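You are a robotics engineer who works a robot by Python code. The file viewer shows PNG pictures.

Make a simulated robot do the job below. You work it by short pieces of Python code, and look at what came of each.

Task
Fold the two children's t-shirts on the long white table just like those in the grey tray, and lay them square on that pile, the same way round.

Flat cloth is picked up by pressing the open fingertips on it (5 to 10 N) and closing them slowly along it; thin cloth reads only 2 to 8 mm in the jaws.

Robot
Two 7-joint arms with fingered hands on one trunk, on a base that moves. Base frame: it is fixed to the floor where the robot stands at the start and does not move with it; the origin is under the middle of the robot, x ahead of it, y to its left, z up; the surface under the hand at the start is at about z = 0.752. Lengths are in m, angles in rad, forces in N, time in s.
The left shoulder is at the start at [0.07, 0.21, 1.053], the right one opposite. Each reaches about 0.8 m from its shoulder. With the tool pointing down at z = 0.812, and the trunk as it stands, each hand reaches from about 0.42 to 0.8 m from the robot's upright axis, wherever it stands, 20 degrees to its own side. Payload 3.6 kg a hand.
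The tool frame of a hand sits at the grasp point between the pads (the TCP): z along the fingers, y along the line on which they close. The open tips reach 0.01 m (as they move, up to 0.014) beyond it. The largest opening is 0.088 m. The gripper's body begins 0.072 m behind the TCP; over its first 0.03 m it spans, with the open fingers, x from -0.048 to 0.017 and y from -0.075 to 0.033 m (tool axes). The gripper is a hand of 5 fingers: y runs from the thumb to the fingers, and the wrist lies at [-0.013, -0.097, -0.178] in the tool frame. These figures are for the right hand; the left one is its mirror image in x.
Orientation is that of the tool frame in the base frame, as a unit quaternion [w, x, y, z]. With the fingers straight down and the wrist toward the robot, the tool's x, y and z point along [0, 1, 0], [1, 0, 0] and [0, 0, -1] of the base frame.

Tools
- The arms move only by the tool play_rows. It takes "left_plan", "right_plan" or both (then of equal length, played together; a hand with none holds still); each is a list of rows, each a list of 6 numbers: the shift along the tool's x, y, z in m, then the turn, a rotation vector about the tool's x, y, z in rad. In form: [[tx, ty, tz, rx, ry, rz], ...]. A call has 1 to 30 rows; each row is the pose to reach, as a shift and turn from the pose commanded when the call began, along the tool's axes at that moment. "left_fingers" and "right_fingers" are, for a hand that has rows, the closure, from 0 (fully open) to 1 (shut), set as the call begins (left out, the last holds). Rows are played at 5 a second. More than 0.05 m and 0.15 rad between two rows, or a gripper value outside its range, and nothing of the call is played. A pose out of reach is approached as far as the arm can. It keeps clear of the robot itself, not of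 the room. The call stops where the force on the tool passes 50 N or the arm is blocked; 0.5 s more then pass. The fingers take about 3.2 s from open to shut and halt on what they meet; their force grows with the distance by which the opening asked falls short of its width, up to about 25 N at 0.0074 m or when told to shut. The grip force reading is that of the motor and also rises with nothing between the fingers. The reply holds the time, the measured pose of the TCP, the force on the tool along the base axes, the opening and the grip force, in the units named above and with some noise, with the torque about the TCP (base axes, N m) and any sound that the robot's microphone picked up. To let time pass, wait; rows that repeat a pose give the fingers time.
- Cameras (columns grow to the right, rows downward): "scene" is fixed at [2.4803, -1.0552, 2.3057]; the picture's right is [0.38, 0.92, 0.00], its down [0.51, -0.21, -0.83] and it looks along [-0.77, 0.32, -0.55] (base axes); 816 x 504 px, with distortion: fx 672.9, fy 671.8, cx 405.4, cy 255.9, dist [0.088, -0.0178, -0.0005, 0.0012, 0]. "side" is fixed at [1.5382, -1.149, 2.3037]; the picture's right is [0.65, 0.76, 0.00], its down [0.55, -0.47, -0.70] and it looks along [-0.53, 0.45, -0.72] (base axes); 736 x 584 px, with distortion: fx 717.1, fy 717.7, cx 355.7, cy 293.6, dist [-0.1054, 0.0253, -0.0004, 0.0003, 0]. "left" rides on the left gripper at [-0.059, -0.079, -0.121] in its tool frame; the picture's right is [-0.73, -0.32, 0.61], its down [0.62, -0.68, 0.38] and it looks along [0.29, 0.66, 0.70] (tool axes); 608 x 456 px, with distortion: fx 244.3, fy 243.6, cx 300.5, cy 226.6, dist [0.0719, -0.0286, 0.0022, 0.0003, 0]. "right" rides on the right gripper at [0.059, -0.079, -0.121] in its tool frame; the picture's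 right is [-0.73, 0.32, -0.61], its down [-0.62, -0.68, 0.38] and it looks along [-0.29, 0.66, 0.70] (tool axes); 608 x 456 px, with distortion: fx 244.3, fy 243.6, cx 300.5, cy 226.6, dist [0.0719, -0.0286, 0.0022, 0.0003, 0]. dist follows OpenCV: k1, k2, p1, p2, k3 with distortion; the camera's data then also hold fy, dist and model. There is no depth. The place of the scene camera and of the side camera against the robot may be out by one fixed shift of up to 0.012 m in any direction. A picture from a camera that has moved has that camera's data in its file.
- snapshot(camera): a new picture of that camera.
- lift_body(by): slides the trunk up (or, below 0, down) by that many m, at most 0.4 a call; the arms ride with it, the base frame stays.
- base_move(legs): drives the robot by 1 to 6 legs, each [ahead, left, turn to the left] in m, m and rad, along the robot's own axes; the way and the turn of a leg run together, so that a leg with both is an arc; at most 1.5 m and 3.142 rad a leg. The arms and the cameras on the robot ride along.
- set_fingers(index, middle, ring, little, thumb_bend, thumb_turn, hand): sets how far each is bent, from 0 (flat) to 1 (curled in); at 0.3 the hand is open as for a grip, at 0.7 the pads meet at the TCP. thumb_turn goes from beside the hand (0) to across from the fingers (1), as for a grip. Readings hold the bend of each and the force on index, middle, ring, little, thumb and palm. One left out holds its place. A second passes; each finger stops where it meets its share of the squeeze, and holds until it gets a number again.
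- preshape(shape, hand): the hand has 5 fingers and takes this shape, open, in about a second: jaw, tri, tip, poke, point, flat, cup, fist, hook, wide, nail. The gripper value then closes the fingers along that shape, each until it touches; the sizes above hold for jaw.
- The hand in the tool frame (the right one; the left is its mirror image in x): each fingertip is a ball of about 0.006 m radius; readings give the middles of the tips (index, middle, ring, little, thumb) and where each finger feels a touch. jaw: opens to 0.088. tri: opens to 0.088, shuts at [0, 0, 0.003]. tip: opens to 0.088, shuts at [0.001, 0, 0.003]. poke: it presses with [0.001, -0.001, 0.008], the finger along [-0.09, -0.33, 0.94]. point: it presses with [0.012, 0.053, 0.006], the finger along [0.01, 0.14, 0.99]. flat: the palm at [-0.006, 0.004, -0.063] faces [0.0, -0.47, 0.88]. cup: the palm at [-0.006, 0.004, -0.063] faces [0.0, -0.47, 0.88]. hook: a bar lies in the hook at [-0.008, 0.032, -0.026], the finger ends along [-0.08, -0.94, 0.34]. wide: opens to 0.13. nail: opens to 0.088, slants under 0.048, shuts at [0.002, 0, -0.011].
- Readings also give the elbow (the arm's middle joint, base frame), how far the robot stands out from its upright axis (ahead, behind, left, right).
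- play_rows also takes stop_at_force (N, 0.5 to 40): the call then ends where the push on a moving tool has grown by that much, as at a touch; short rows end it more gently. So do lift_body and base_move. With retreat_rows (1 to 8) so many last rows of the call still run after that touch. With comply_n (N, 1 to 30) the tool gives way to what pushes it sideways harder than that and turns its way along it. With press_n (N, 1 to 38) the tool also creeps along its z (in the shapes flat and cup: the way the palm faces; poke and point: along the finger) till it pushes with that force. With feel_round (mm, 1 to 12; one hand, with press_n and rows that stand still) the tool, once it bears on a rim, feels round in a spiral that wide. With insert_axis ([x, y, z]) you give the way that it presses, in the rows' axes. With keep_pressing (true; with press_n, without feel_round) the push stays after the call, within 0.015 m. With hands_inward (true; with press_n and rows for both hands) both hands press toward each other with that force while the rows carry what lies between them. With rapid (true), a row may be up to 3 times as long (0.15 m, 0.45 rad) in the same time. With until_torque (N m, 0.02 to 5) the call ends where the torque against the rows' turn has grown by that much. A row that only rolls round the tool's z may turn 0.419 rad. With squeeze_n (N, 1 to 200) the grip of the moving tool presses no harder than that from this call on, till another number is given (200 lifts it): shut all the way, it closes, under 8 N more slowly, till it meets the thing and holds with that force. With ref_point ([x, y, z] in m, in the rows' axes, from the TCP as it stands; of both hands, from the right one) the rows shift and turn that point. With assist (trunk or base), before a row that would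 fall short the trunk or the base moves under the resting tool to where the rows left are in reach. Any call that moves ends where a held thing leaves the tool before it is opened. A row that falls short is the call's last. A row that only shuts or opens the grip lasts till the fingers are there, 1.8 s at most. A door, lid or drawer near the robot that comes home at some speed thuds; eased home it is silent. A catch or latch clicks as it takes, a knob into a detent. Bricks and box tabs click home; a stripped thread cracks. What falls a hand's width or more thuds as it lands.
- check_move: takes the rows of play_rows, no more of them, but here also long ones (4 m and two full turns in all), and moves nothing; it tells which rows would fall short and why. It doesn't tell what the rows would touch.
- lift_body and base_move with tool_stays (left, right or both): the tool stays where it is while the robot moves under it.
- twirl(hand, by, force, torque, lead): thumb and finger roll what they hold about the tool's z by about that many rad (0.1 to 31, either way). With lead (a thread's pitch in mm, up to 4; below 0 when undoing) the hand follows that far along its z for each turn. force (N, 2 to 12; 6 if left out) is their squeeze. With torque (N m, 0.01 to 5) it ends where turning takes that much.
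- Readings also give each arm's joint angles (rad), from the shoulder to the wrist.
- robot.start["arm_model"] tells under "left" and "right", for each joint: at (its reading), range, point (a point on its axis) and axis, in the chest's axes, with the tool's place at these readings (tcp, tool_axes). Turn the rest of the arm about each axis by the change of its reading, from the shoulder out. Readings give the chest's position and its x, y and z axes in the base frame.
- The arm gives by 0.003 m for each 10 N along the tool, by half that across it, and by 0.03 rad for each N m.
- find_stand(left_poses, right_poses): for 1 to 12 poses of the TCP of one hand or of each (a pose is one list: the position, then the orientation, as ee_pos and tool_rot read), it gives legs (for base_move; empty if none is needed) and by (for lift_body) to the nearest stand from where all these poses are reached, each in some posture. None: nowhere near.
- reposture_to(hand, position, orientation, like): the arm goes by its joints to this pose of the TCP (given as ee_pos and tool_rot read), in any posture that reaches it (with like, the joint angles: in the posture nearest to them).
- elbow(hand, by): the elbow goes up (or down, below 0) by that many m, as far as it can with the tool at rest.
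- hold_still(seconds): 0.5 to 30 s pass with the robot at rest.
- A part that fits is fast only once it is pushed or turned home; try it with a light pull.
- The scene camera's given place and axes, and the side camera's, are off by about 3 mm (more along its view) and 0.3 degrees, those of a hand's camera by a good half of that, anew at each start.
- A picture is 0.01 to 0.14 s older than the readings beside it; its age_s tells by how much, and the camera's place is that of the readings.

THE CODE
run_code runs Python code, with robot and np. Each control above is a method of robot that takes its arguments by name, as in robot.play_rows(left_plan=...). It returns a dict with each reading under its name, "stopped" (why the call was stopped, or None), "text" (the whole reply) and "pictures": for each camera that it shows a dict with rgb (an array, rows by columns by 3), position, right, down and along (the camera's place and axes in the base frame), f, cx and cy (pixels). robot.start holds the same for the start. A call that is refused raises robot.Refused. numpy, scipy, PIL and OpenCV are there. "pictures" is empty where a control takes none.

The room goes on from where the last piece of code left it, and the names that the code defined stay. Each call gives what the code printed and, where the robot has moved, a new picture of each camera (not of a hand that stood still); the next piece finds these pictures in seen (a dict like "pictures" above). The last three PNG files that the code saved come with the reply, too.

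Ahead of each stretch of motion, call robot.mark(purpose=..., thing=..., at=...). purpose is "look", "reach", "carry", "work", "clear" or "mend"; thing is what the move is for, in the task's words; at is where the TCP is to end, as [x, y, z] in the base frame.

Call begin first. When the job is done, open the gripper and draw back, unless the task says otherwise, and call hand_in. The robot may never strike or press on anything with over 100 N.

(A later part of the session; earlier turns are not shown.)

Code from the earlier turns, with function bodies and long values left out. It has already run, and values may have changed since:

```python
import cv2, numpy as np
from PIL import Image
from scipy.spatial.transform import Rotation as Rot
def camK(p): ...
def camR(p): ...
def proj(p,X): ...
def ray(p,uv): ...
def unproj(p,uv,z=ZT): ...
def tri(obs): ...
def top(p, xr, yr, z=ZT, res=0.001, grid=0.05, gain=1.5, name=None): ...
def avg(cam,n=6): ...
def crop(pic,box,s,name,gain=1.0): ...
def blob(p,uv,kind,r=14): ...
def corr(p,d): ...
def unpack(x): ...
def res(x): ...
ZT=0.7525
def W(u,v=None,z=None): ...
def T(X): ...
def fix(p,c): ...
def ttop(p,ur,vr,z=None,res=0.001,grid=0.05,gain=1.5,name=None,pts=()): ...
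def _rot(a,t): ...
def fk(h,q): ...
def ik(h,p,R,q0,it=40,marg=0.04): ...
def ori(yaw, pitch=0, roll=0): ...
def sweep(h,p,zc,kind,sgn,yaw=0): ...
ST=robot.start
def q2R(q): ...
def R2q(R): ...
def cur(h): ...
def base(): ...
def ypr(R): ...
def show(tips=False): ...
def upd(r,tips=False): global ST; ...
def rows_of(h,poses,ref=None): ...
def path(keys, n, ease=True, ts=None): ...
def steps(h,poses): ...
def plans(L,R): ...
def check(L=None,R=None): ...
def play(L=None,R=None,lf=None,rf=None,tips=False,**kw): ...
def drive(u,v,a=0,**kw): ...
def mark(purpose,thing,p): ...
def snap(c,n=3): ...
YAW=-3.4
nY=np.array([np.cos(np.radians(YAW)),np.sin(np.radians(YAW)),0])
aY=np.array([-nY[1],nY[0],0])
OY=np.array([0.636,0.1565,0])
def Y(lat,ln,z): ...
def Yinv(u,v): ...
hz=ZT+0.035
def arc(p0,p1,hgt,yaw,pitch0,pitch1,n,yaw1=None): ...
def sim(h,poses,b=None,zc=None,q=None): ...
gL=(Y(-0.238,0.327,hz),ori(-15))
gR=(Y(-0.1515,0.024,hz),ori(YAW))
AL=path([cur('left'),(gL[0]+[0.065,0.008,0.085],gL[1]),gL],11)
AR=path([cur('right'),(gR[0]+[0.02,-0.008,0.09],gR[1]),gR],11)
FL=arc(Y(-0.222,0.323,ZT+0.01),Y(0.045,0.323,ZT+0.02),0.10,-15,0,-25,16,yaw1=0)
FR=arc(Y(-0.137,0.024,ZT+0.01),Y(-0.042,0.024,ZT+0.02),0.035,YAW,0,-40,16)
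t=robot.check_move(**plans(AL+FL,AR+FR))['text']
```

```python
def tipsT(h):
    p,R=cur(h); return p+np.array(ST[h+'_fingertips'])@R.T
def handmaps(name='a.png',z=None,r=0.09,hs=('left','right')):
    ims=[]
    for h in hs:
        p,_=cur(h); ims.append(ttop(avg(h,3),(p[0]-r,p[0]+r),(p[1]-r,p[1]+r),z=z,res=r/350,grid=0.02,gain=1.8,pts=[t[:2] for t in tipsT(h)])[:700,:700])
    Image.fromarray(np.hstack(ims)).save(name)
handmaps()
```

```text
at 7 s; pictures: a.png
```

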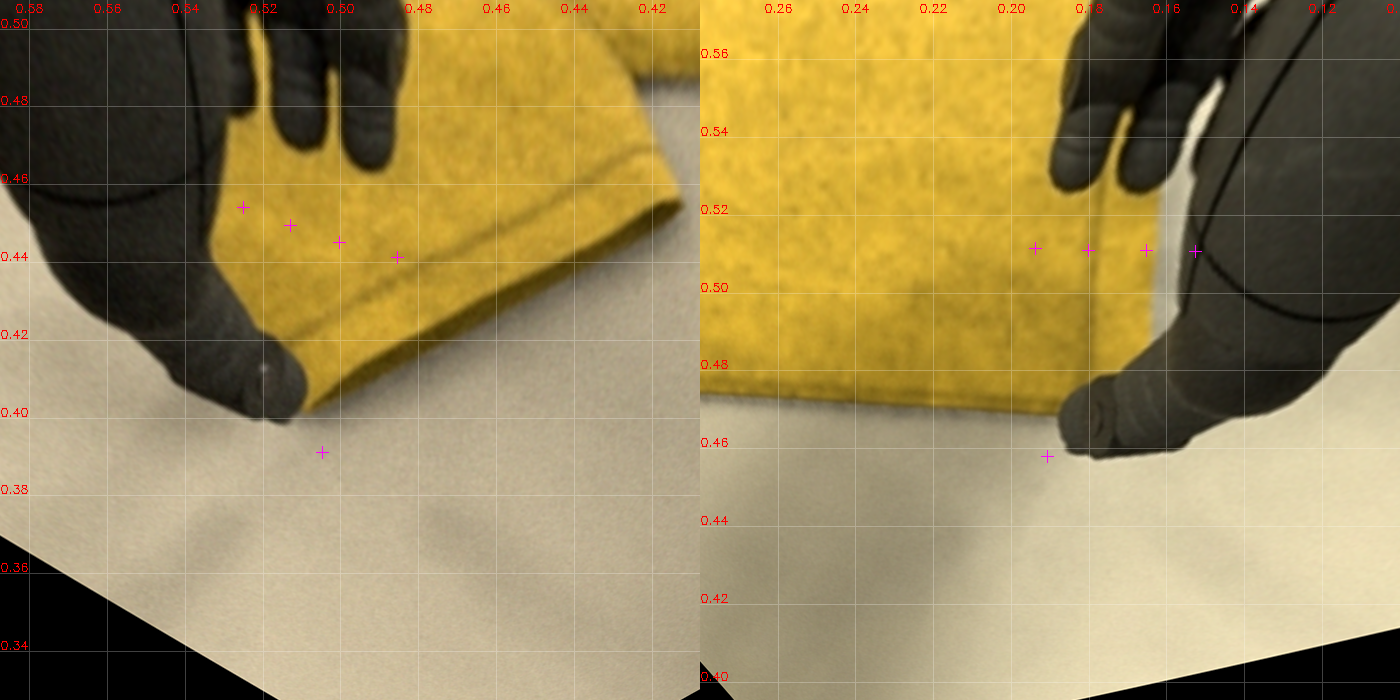

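```python
def shifted(h,ds):
    p,R=cur(h); return [(p+np.array(d),R) for d in ds]
mark('reach','yellow t-shirt',Y(-0.238,0.327,ZT+0.01))
dn=[[0.001*k,0,-0.012*k] for k in(0.5,0.85,1,1,1,1,1)]
play(shifted('left',dn),shifted('right',dn),press_n=6,tips=True);
```

```text
t 9.3 stopped None base [ 0.062  0.33  -0.002] chest z 1.1273
  left [0.4181 0.4969 0.7633] [-14.9  -0.1   0.1] F [0.2, 0.5, 1.0] open 0.0407 grip 0.0 [0.1, 0.0, 0.1, 0.0, 0.1, 0.0] q [1.36, 1.038, -2.182, 2.412, 0.147, -1.093, 1.614]
    tips [[-0.0056, 0.0262, 0.0025], [0.0098, 0.0262, 0.0032], [0.0231, 0.0271, 0.0], [0.036, 0.0285, -0.0105], [0.0003, -0.0272, 0.0016]]
  right [0.4861 0.1892 0.7685] [-3.2 -0.2  0.1] F [-0.7, 0.1, 0.5] open 0.0407 grip 0.0 [0.0, 0.0, 0.0, 0.0, 0.0, 0.0] q [1.587, 0.702, -2.292, 2.222, 0.41, -1.21, 2.026]
    tips [[0.0054, 0.026, 0.0028], [-0.0084, 0.0263, 0.0032], [-0.0232, 0.0271, 0.0001], [-0.0357, 0.0275, -0.0102], [-0.0007, -0.0273, 0.0022]]
["left joints allow a turn about the tool's z of: [0.873, -0.349]", "right joints allow a turn about the tool's z of: [1.222, -1.047]"]
at 9 s; pictures: scene, right, left, side
```

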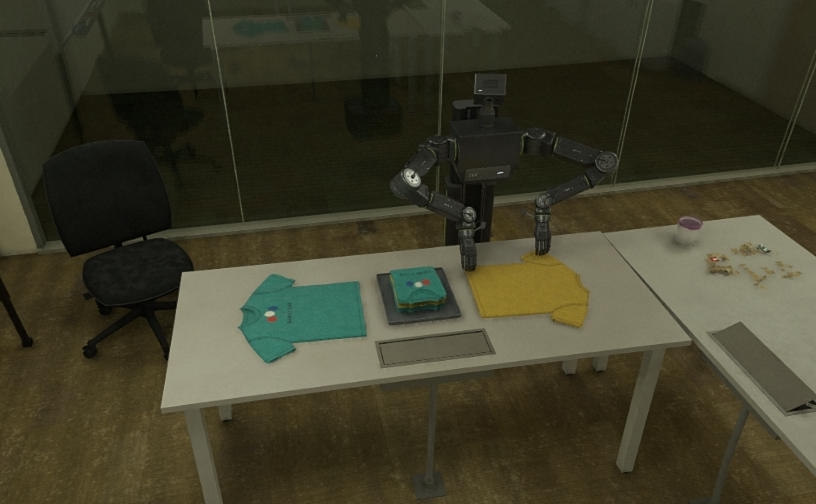

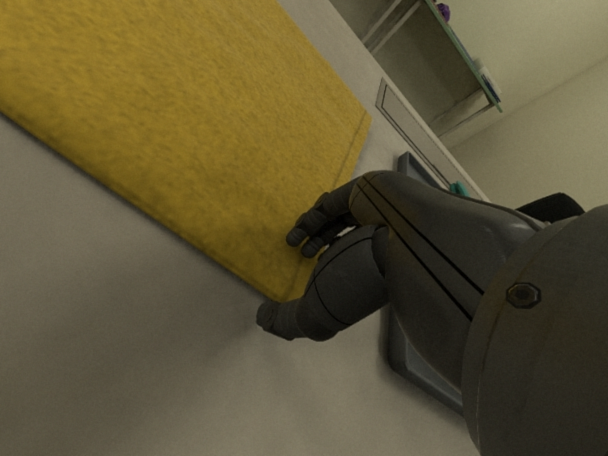

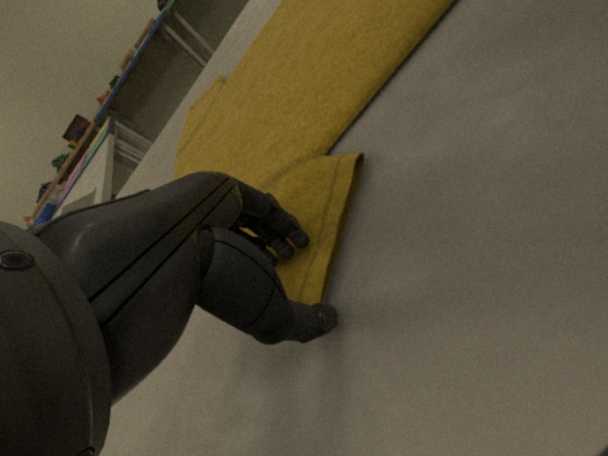

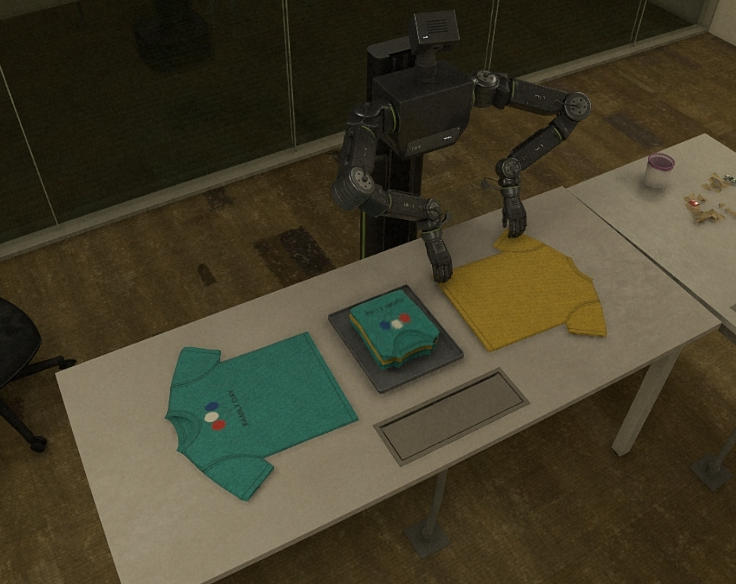

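```python
play(shifted('left',[[0,0,-0.001]]*6),shifted('right',[[0,0,-0.005]]*6),press_n=6,tips=True);
```

```text
t 11.1 stopped None base [ 0.062  0.33  -0.002] chest z 1.1273
  left [0.4184 0.4971 0.7623] [-15.    0.3   0.2] F [0.0, 0.2, 5.0] open 0.0418 grip 0.0 [0.0, 0.0, 0.1, 0.0, 0.1, 0.0] q [1.353, 1.038, -2.18, 2.405, 0.136, -1.087, 1.616]
    tips [[-0.0055, 0.0273, 0.0037], [0.0098, 0.0262, 0.0032], [0.0231, 0.0271, 0.0], [0.036, 0.0285, -0.0105], [0.0003, -0.0272, 0.0016]]
  right [0.4862 0.1897 0.7631] [-3.3  0.1  0.2] F [-0.6, -0.4, 6.9] open 0.0399 grip 0.1 [0.0, 0.0, 0.0, 0.1, 0.0, 0.0] q [1.566, 0.695, -2.29, 2.206, 0.391, -1.211, 2.033]
    tips [[0.0047, 0.0251, 0.0046], [-0.0084, 0.0263, 0.0032], [-0.0232, 0.0271, 0.0001], [-0.0357, 0.0275, -0.0102], [-0.0007, -0.0273, 0.0022]]
["left joints allow a turn about the tool's z of: [0.873, -0.349]", "right joints allow a turn about the tool's z of: [1.222, -1.047]"]
at 11 s; pictures: scene, right, side
```

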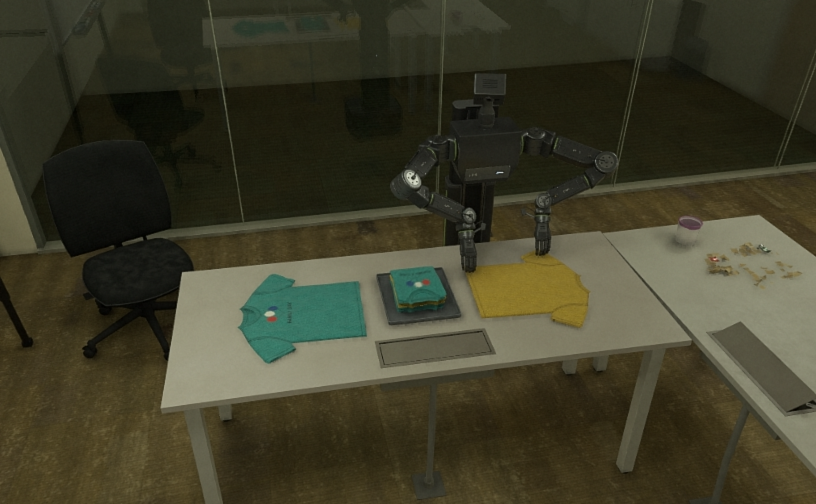

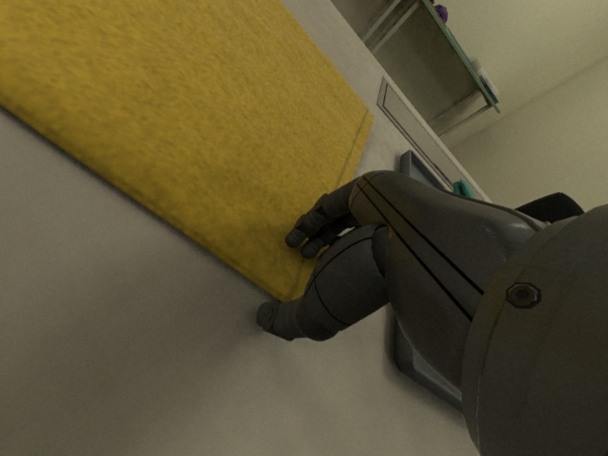

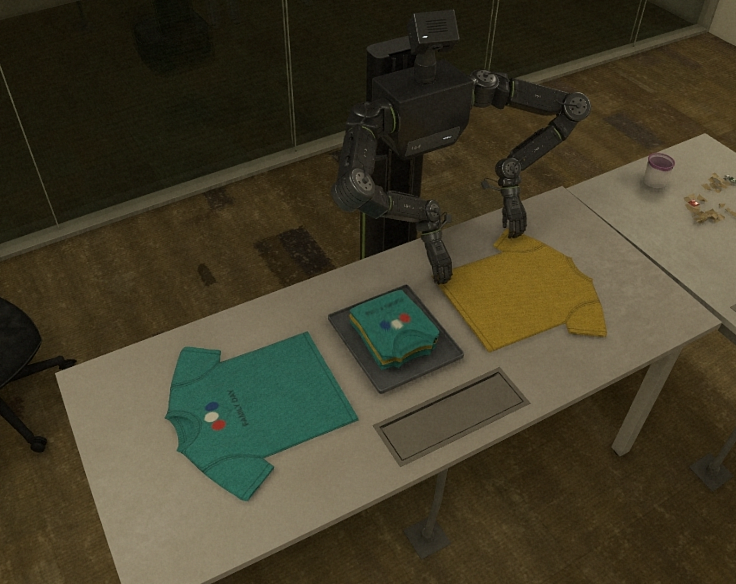

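```python
def pinch_rows(h,d,n=10,nc=6.5):
    p,R=cur(h); y=R[:,1].copy(); y[2]=0; y/=np.linalg.norm(y)
    return [(p+y*d*min(1,(i+1)/nc),R) for i in range(n)]
mark('work','yellow t-shirt',Y(-0.222,0.323,ZT+0.01))
play(pinch_rows('left',0.016),pinch_rows('right',0.016),1.0,1.0,press_n=6,tips=True);
def hcrop(name='a.png',hs=('left','right'),s=3):
    ims=[]
    for h in hs:
        p=avg(h,3); box=(200,130,460,390) if h=='left' else (150,130,410,390)
        ims.append(np.array(Image.fromarray(np.clip(p['rgb']*1.9,0,255).astype(np.uint8)).crop(box).resize((260*s,260*s),Image.BICUBIC)))
    Image.fromarray(np.hstack(ims)).save(name)
hcrop()
```

```text
t 13.6 stopped None base [ 0.062  0.33  -0.002] chest z 1.1272
  left [0.4344 0.4932 0.7626] [-15.    0.1   0.2] F [-0.5, -0.6, 5.4] open 0.0 grip 25.0 [0.1, 0.0, 0.0, 0.0, 0.0, 0.0] q [1.368, 1.009, -2.155, 2.361, 0.192, -1.066, 1.599]
    tips [[-0.0047, 0.0016, 0.0048], [0.0087, 0.0023, 0.0026], [0.0235, -0.0019, 0.0012], [0.0362, -0.0005, -0.0091], [0.0006, -0.0047, 0.0029]]
  right [0.5014 0.1889 0.7632] [-3.3 -0.2  0.1] F [-1.2, 0.1, 4.0] open 0.0 grip 24.8 [0.1, 0.1, 0.0, 0.0, 0.1, 0.1] q [1.574, 0.693, -2.274, 2.157, 0.426, -1.168, 1.997]
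    tips [[0.0059, 0.0012, 0.0027], [-0.0089, 0.0013, 0.0028], [-0.0235, -0.0019, -0.0001], [-0.0361, -0.0007, -0.01], [-0.001, -0.0067, 0.003]]
["left joints allow a turn about the tool's z of: [0.873, -0.349]", "right joints allow a turn about the tool's z of: [1.396, -1.047]"]
at 14 s; pictures: scene, right, left, side, a.png
```

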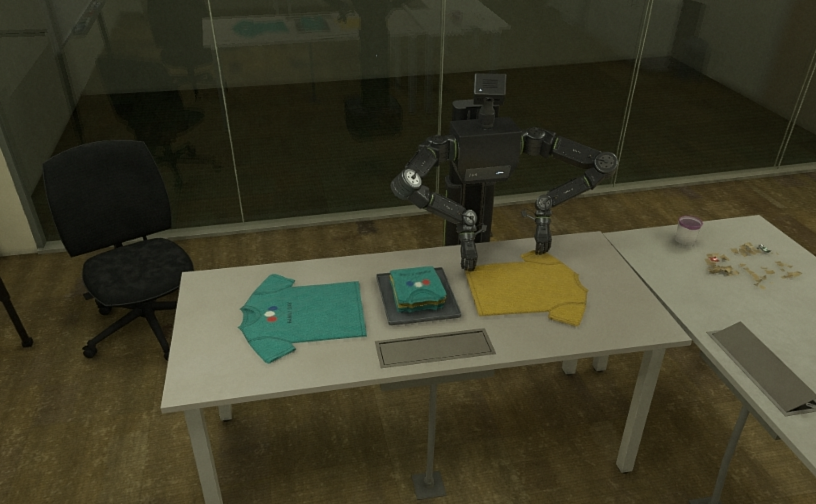

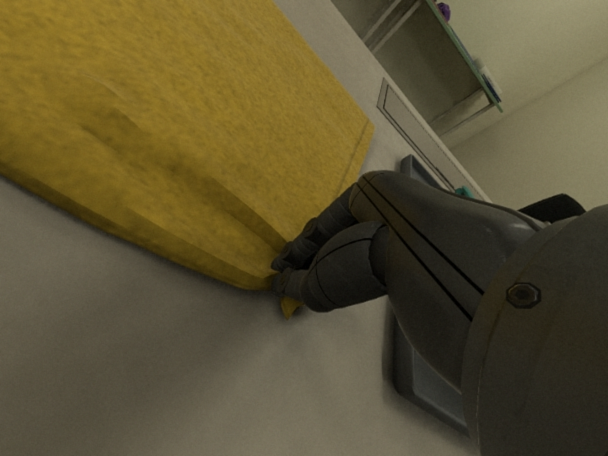

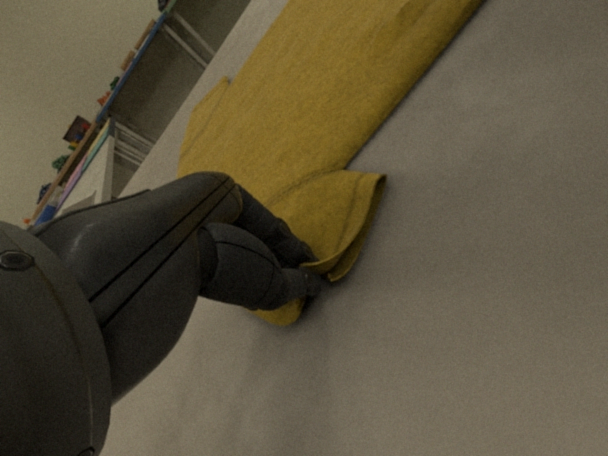

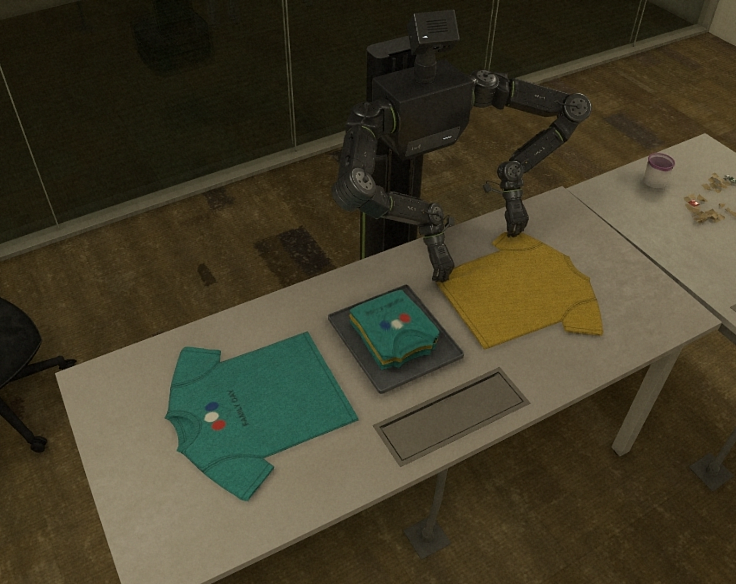

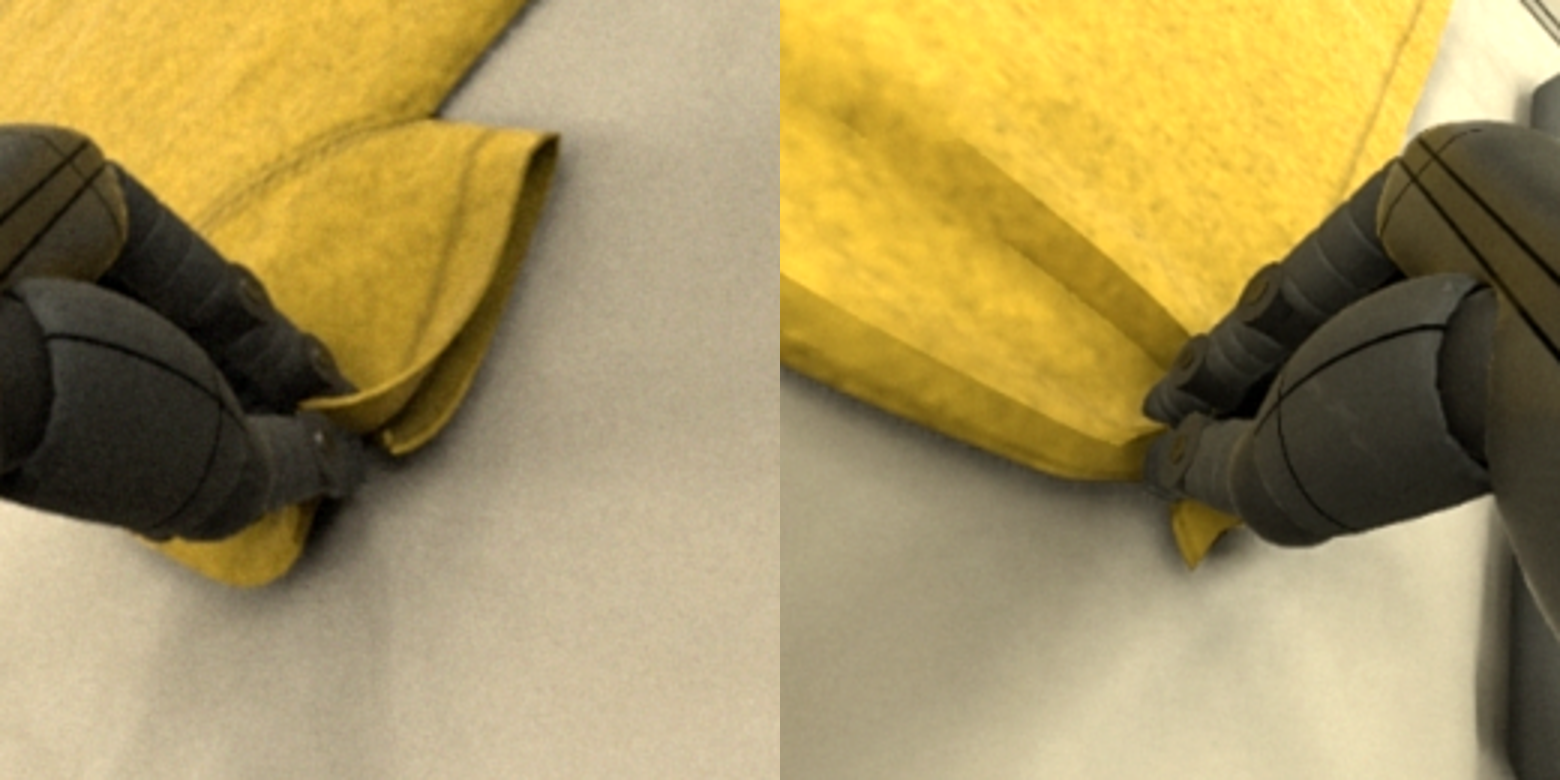

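```python
S=snap('side',4); ttop(S,(0.28,1.0),(0.05,0.75),res=0.0007,name='a.png',pts=[cur(h)[0][:2] for h in('left','right')])
handmaps('b.png')
```

```text
at 14 s; pictures: a.png, b.png
```

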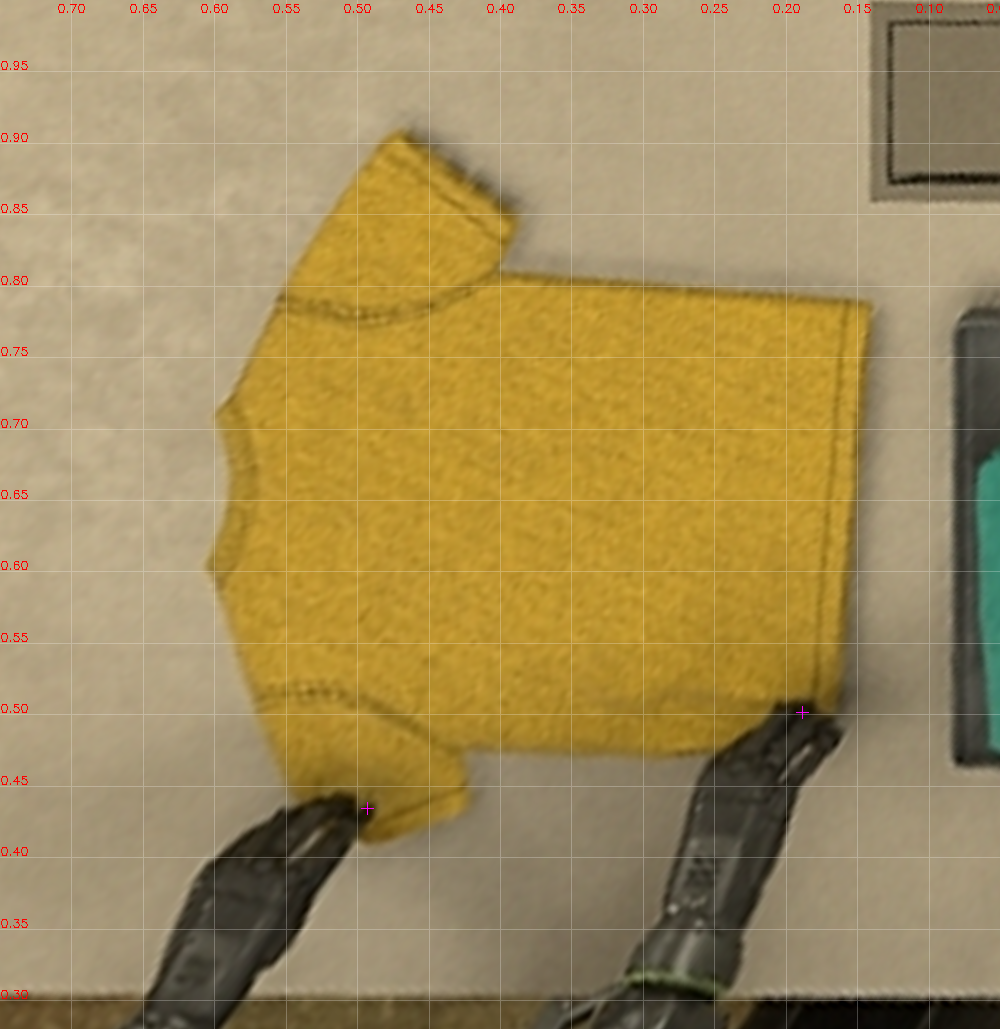

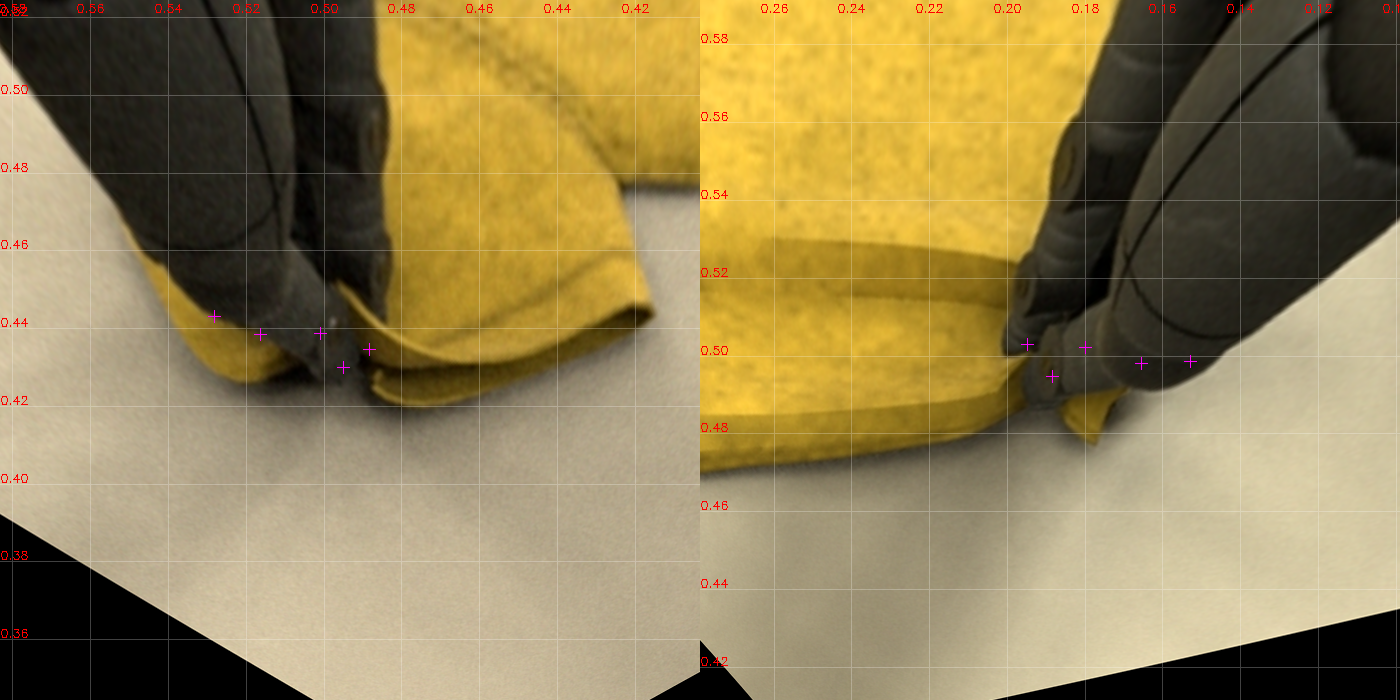

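```python
def setY(o,yaw):
    global YAW,nY,aY,OY
    YAW=yaw; nY=np.array([np.cos(np.radians(YAW)),np.sin(np.radians(YAW)),0]); aY=np.array([-nY[1],nY[0],0]); OY=np.array([o[0],o[1],0])
setY((0.622,0.152),-4.4)
print(Yinv(*cur('left')[0][:2]),Yinv(*cur('right')[0][:2]))
FL=arc(cur('left')[0],Y(0.045,0.326,ZT+0.022),0.112,-15,0,-25,18,yaw1=0)
FR=arc(cur('right')[0],Y(-0.043,0.027,ZT+0.022),0.036,-3.4,0,-40,18)
mark('work','yellow t-shirt',FL[-1][0])
play(FL[:9],FR[:9]); hcrop()
```

```text
[-0.2133  0.3258] [-0.123   0.0276]
t 16.0 stopped None base [ 0.062  0.33  -0.002] chest z 1.1319
  left [0.5624 0.4835 0.8794] [ -8.8 -10.3  -0.3] F [-0.4, 0.0, 0.3] open 0.0 grip 24.8 [0.1, 0.0, 0.1, 0.0, 0.0, 0.0] q [1.744, 0.824, -1.977, 1.997, 1.114, -1.044, 1.182]
  right [0.5414 0.185  0.8034] [ -3.6 -15.9  -0.2] F [-0.3, -0.4, 0.1] open 0.0 grip 25.1 [0.1, 0.0, 0.1, 0.0, 0.0, 0.0] q [1.684, 0.689, -2.147, 1.932, 1.044, -1.014, 1.524]
["left joints allow a turn about the tool's z of: [1.92, -1.571]", "right joints allow a turn about the tool's z of: [1.396, -0.698]"]
at 16 s; pictures: scene, right, left, side, a.png
```

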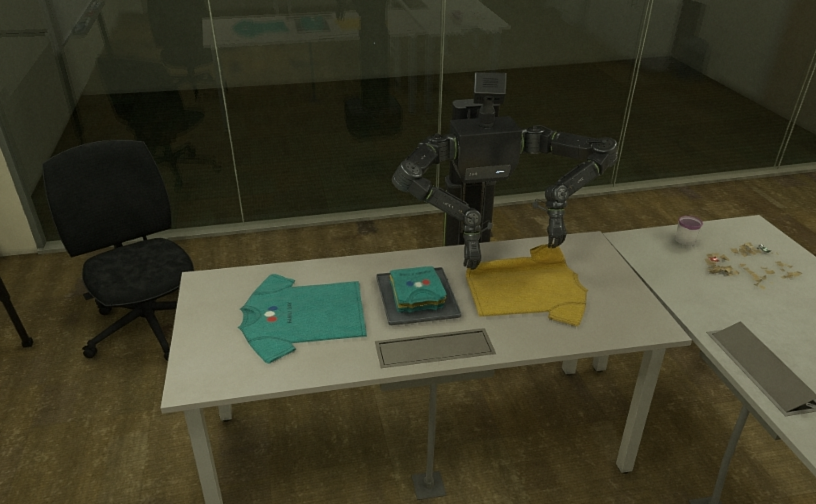

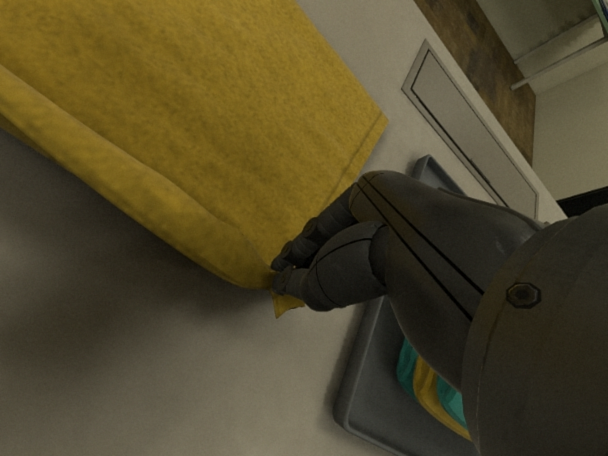

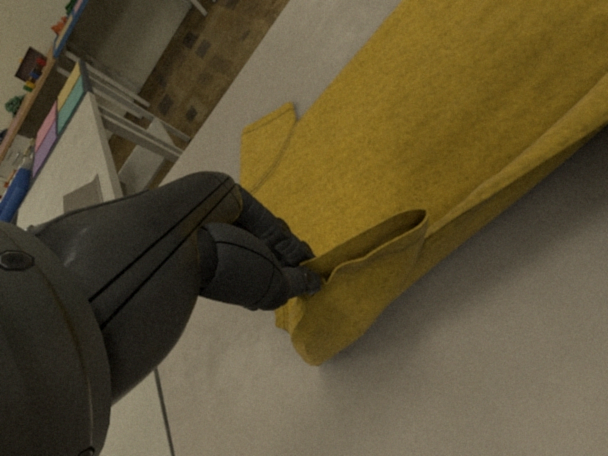

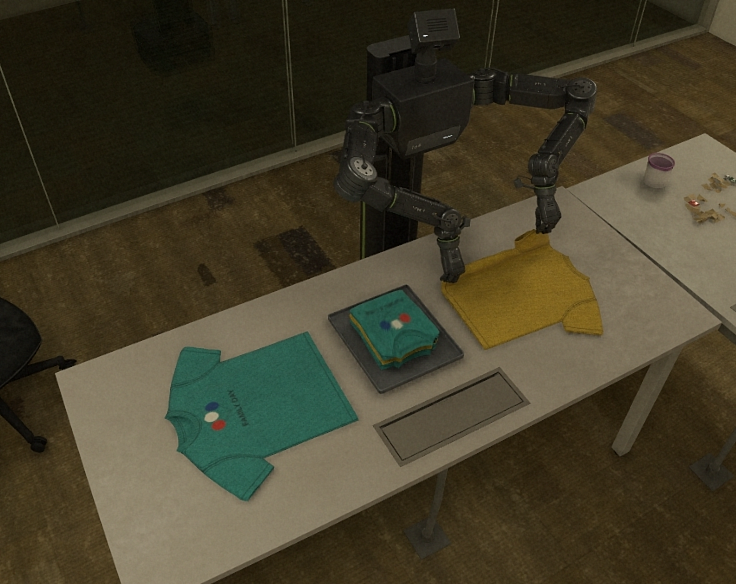

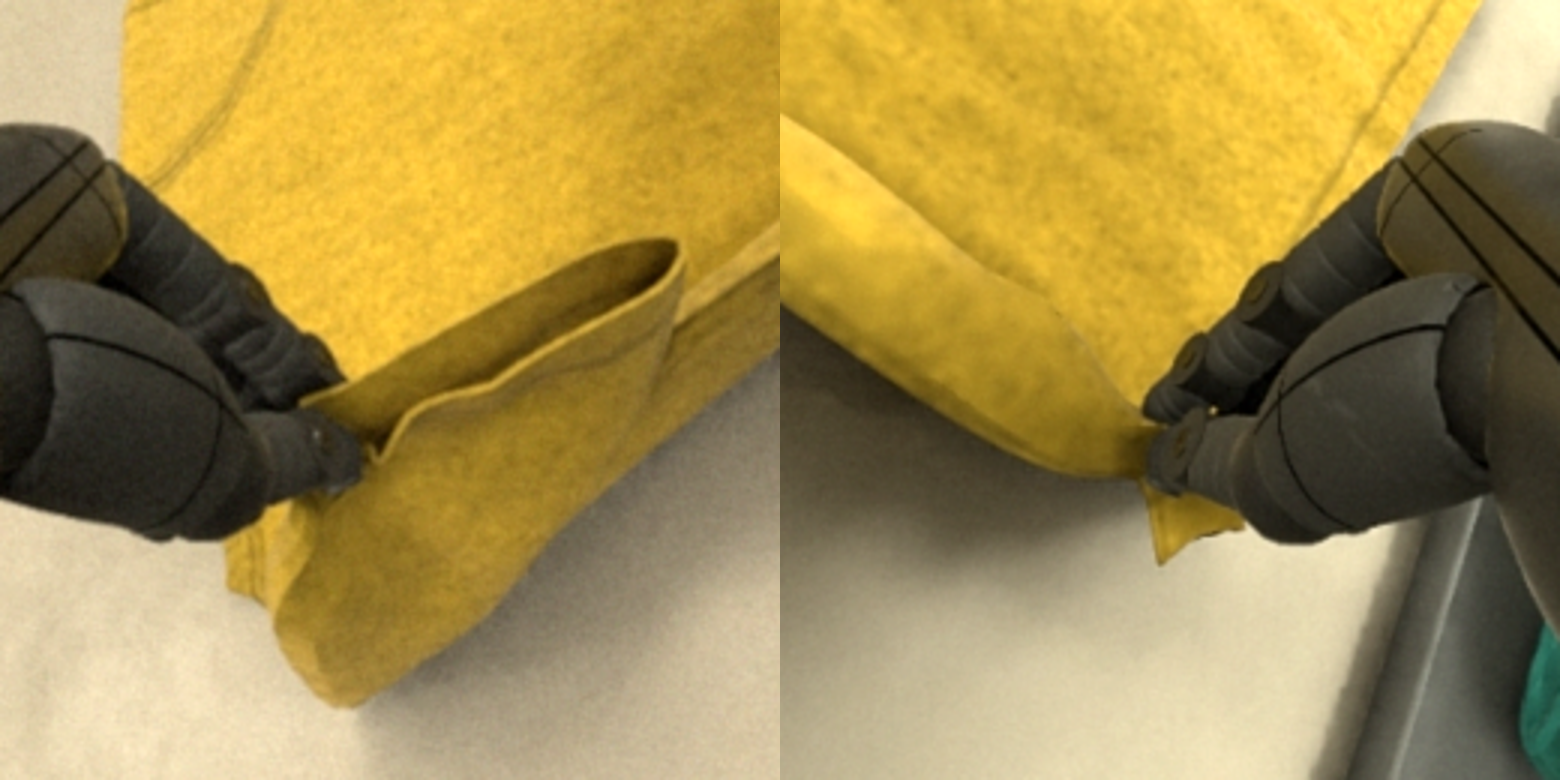

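```python
play(FL[9:],FR[9:])
def ymap(name='a.png',cam='side',pts=(),ur=(0.35,0.95),vr=(0.05,0.75),z=None):
    p=snap(cam,4); return ttop(p,ur,vr,res=0.0006,name=name,pts=pts,z=z)
ymap(pts=[Y(s*0.089,l,0)[:2] for s in(-1,1) for l in(0,0.1,0.2,0.3,0.43)],z=ZT+0.005); hcrop('b.png')
```

```text
t 19.3 stopped None base [ 0.062  0.33  -0.002] chest z 1.1282
  left [0.6921 0.4736 0.7746] [ -0.1 -25.    0.3] F [-0.6, 0.0, 1.0] open 0.0 grip 25.0 [0.1, 0.0, 0.0, 0.1, 0.1, 0.0] q [1.433, 0.305, -1.888, 0.869, 1.571, -1.035, 0.614]
  right [0.5812 0.1826 0.7742] [ -3.3 -40.1   0.3] F [-0.2, -0.9, 0.0] open 0.0 grip 24.6 [0.1, 0.1, 0.0, 0.1, 0.0, 0.0] q [1.543, 0.482, -2.054, 1.302, 1.733, -1.119, 0.838]
["left joints allow a turn about the tool's z of: [0.698, -0.698]", "right joints allow a turn about the tool's z of: [0.873, -1.222]"]
at 26 s; pictures: scene, right, left, side, a.png, b.png
```

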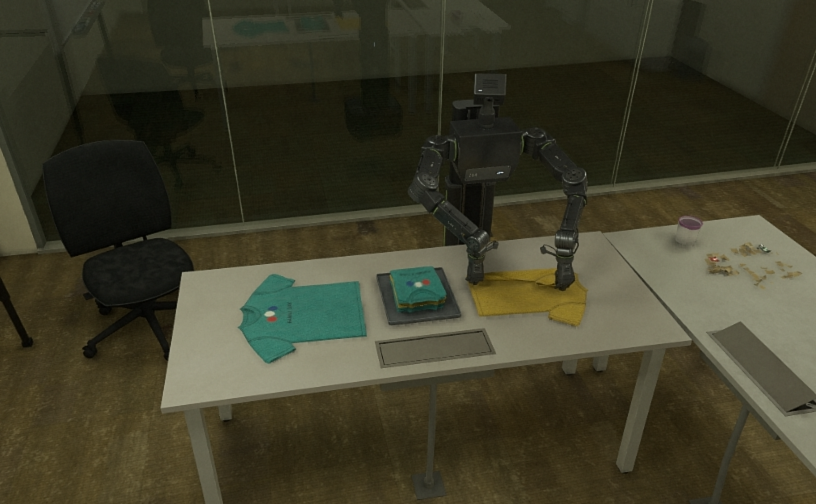

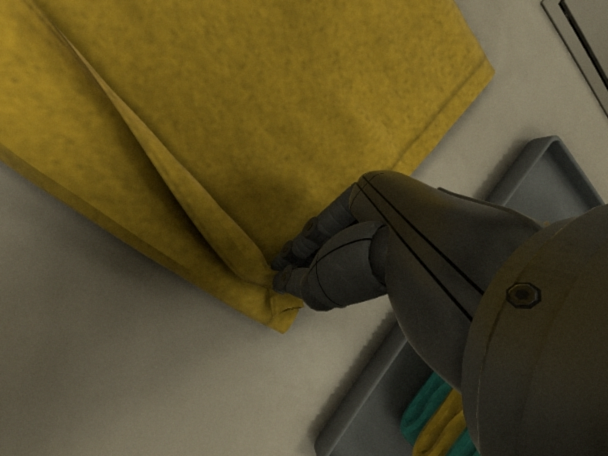

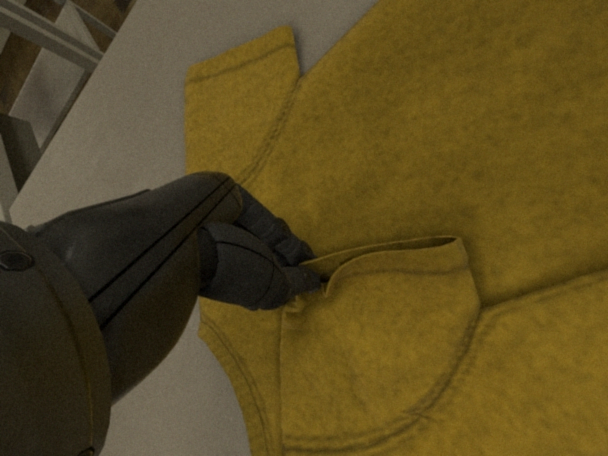

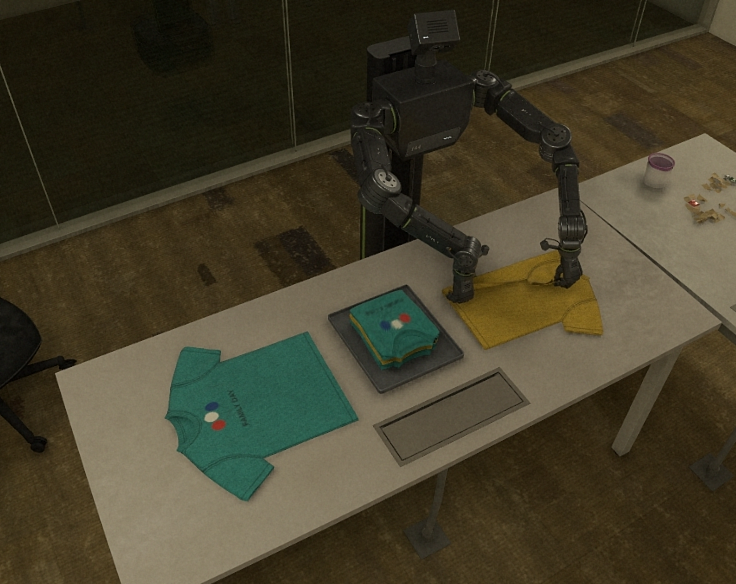

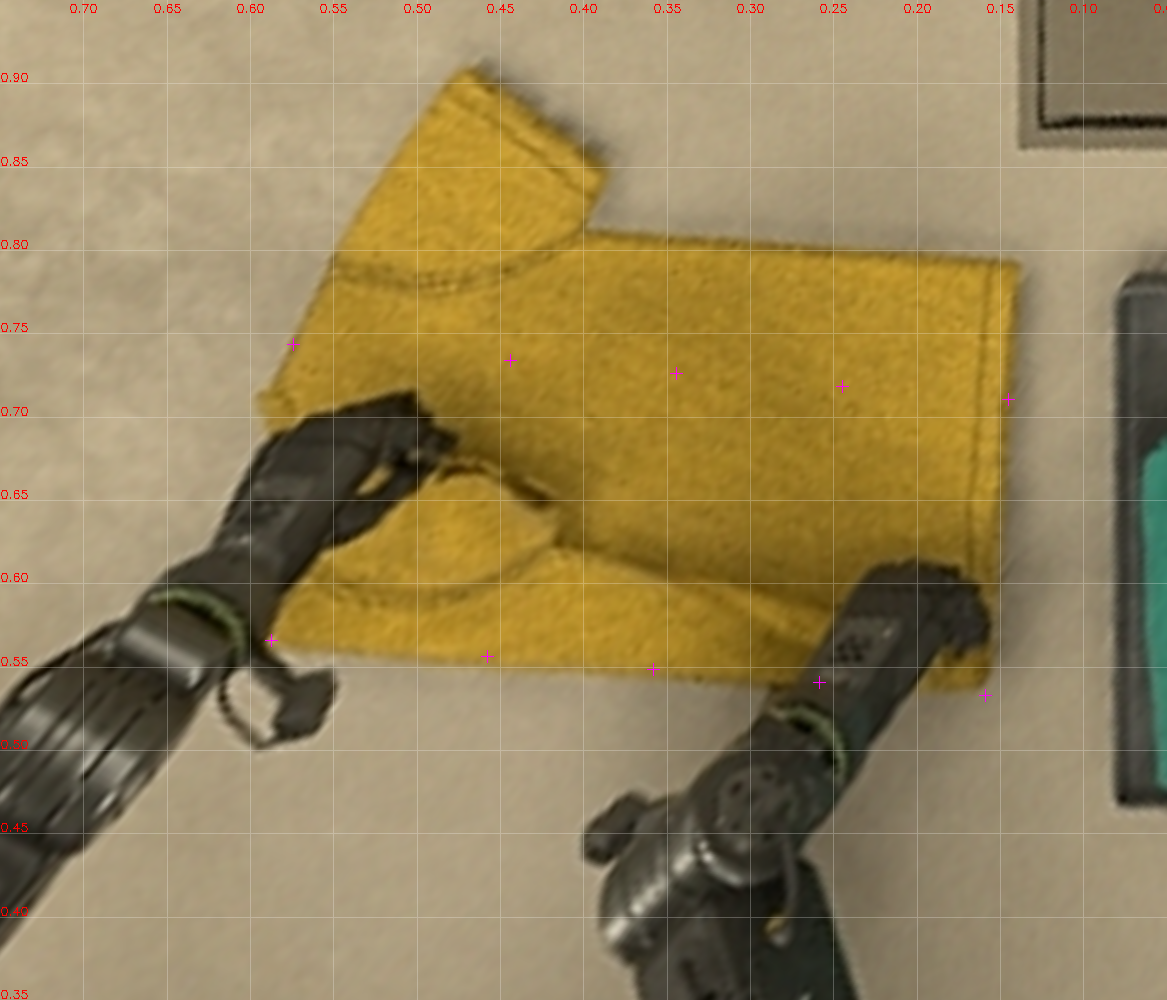

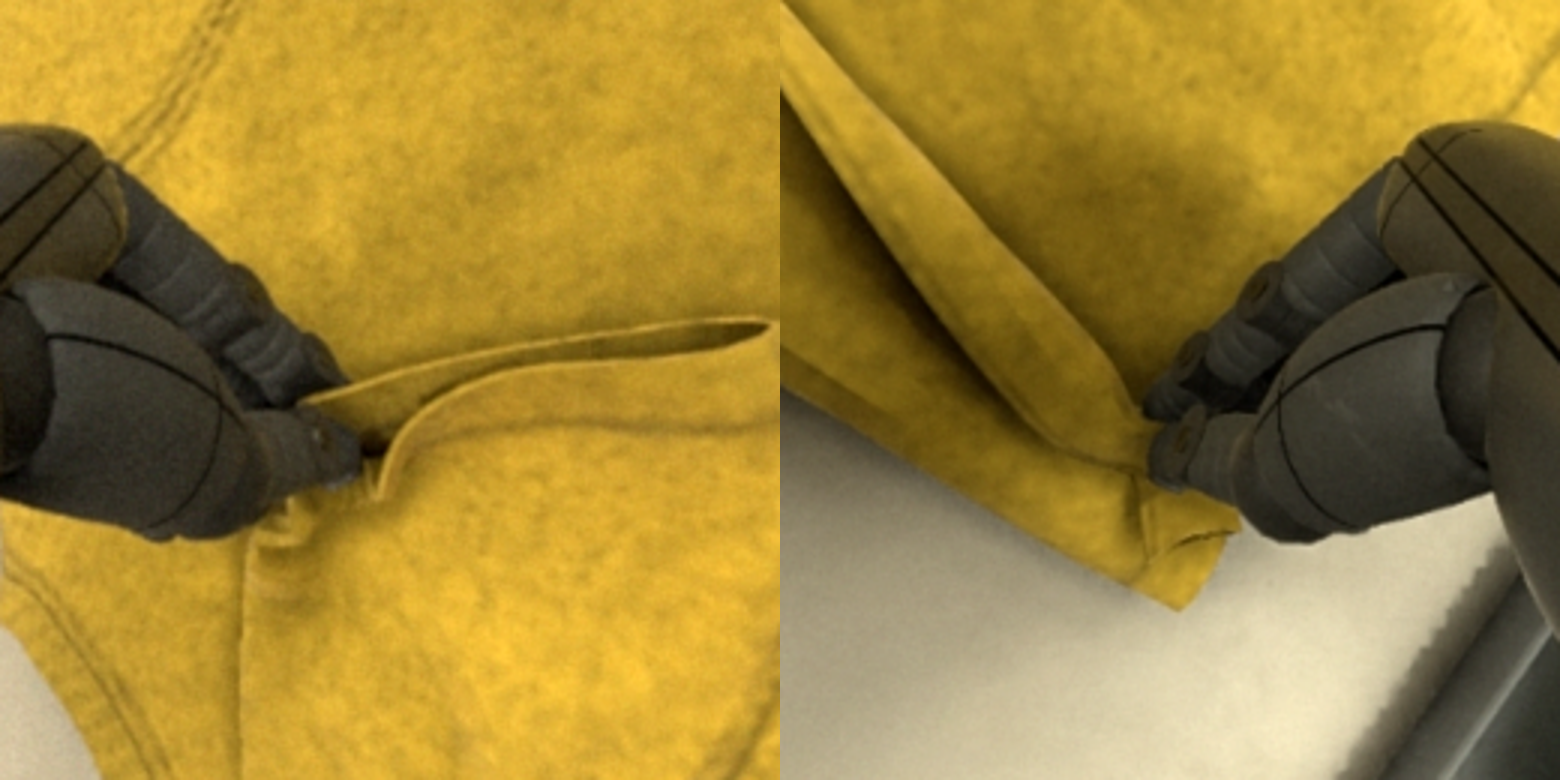

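```python
def release(h,d1,d2,R2,n1=5,n2=6):
    p,R=cur(h); a=[(p+np.array(d1)*((i+1)/n1)**1.3,R) for i in range(n1)]
    return a+path([a[-1],(p+np.array(d2),R2)],n2)
RL=release('left',[0.004,0,0.008],[0.0,0,0.09],ori(0,0),n2=7); RR=release('right',[0.008,0,0.012],[0.05,-0.005,0.09],ori(-4,0),n2=7)
mark('clear','yellow t-shirt',RL[-1][0])
play(RL,RR,0.54,0.54)
ymap(pts=[Y(s*0.089,l,0)[:2] for s in(-1,1) for l in(0,0.1,0.2,0.3,0.43)],z=ZT+0.005);
```

```text
Traceback (most recent call last):
  File "code22", line 7, in <module>
    play(RL,RR,0.54,0.54)
    ~~~~^^^^^^^^^^^^^^^^^
  File "code10", line 48, in play
    r=robot.play_rows(**k,**kw); upd(r,tips)
Refused: row 9 steps farther than a row can; nothing moved
at 27 s; pictures: scene, side
```

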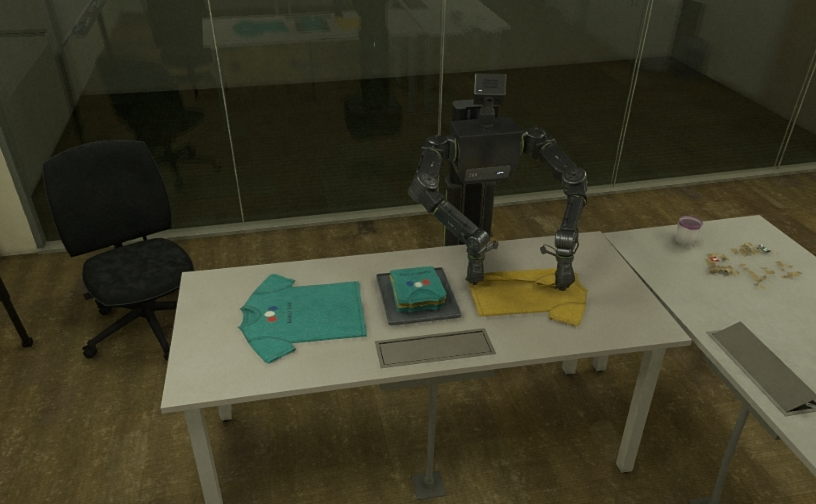

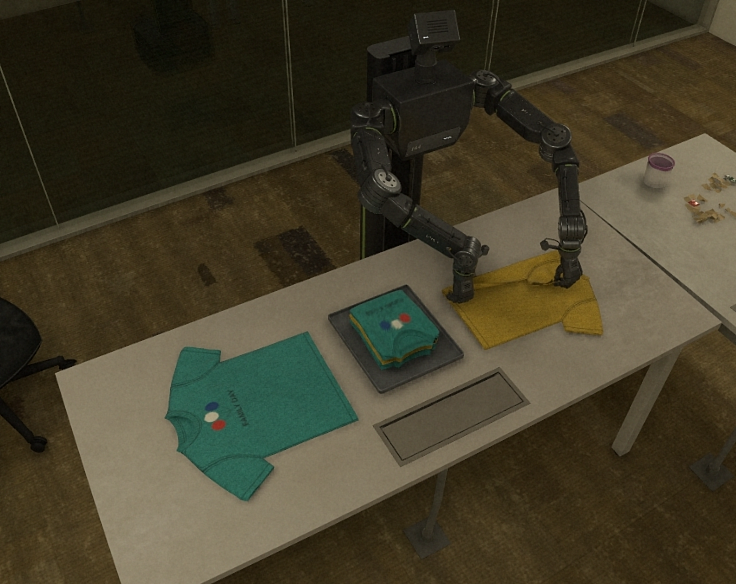

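```python
RL=release('left',[0.004,0,0.008],[0.02,0,0.09],ori(0,0),n2=9); RR=release('right',[0.008,0,0.012],[0.055,-0.005,0.09],ori(-4,0),n2=9)
mark('clear','yellow t-shirt',RL[-1][0])
play(RL,RR,0.54,0.54)
ymap(pts=[Y(s*0.089,l,0)[:2] for s in(-1,1) for l in(0,0.1,0.2,0.3,0.43)],z=ZT+0.005);
```

```text
t 31.7 stopped None base [ 0.062  0.33  -0.002] chest z 1.1273
  left [0.7113 0.4736 0.8645] [-0.1 -0.   0.2] F [0.3, -0.1, -0.2] open 0.0409 grip 0.0 [0.0, 0.0, 0.0, 0.0, 0.1, 0.0] q [1.67, 0.532, -2.0, 1.433, 1.072, -0.86, 1.196]
  right [0.637  0.1776 0.8638] [-4.  -0.2 -0. ] F [-0.7, -0.1, 0.2] open 0.0409 grip 0.0 [0.0, 0.0, 0.0, 0.0, 0.0, 0.1] q [1.803, 0.649, -2.15, 1.806, 0.922, -0.956, 1.546]
["left joints allow a turn about the tool's z of: [1.571, -1.396]", "right joints allow a turn about the tool's z of: [1.571, -0.524]"]
at 32 s; pictures: scene, right, left, side, a.png
```

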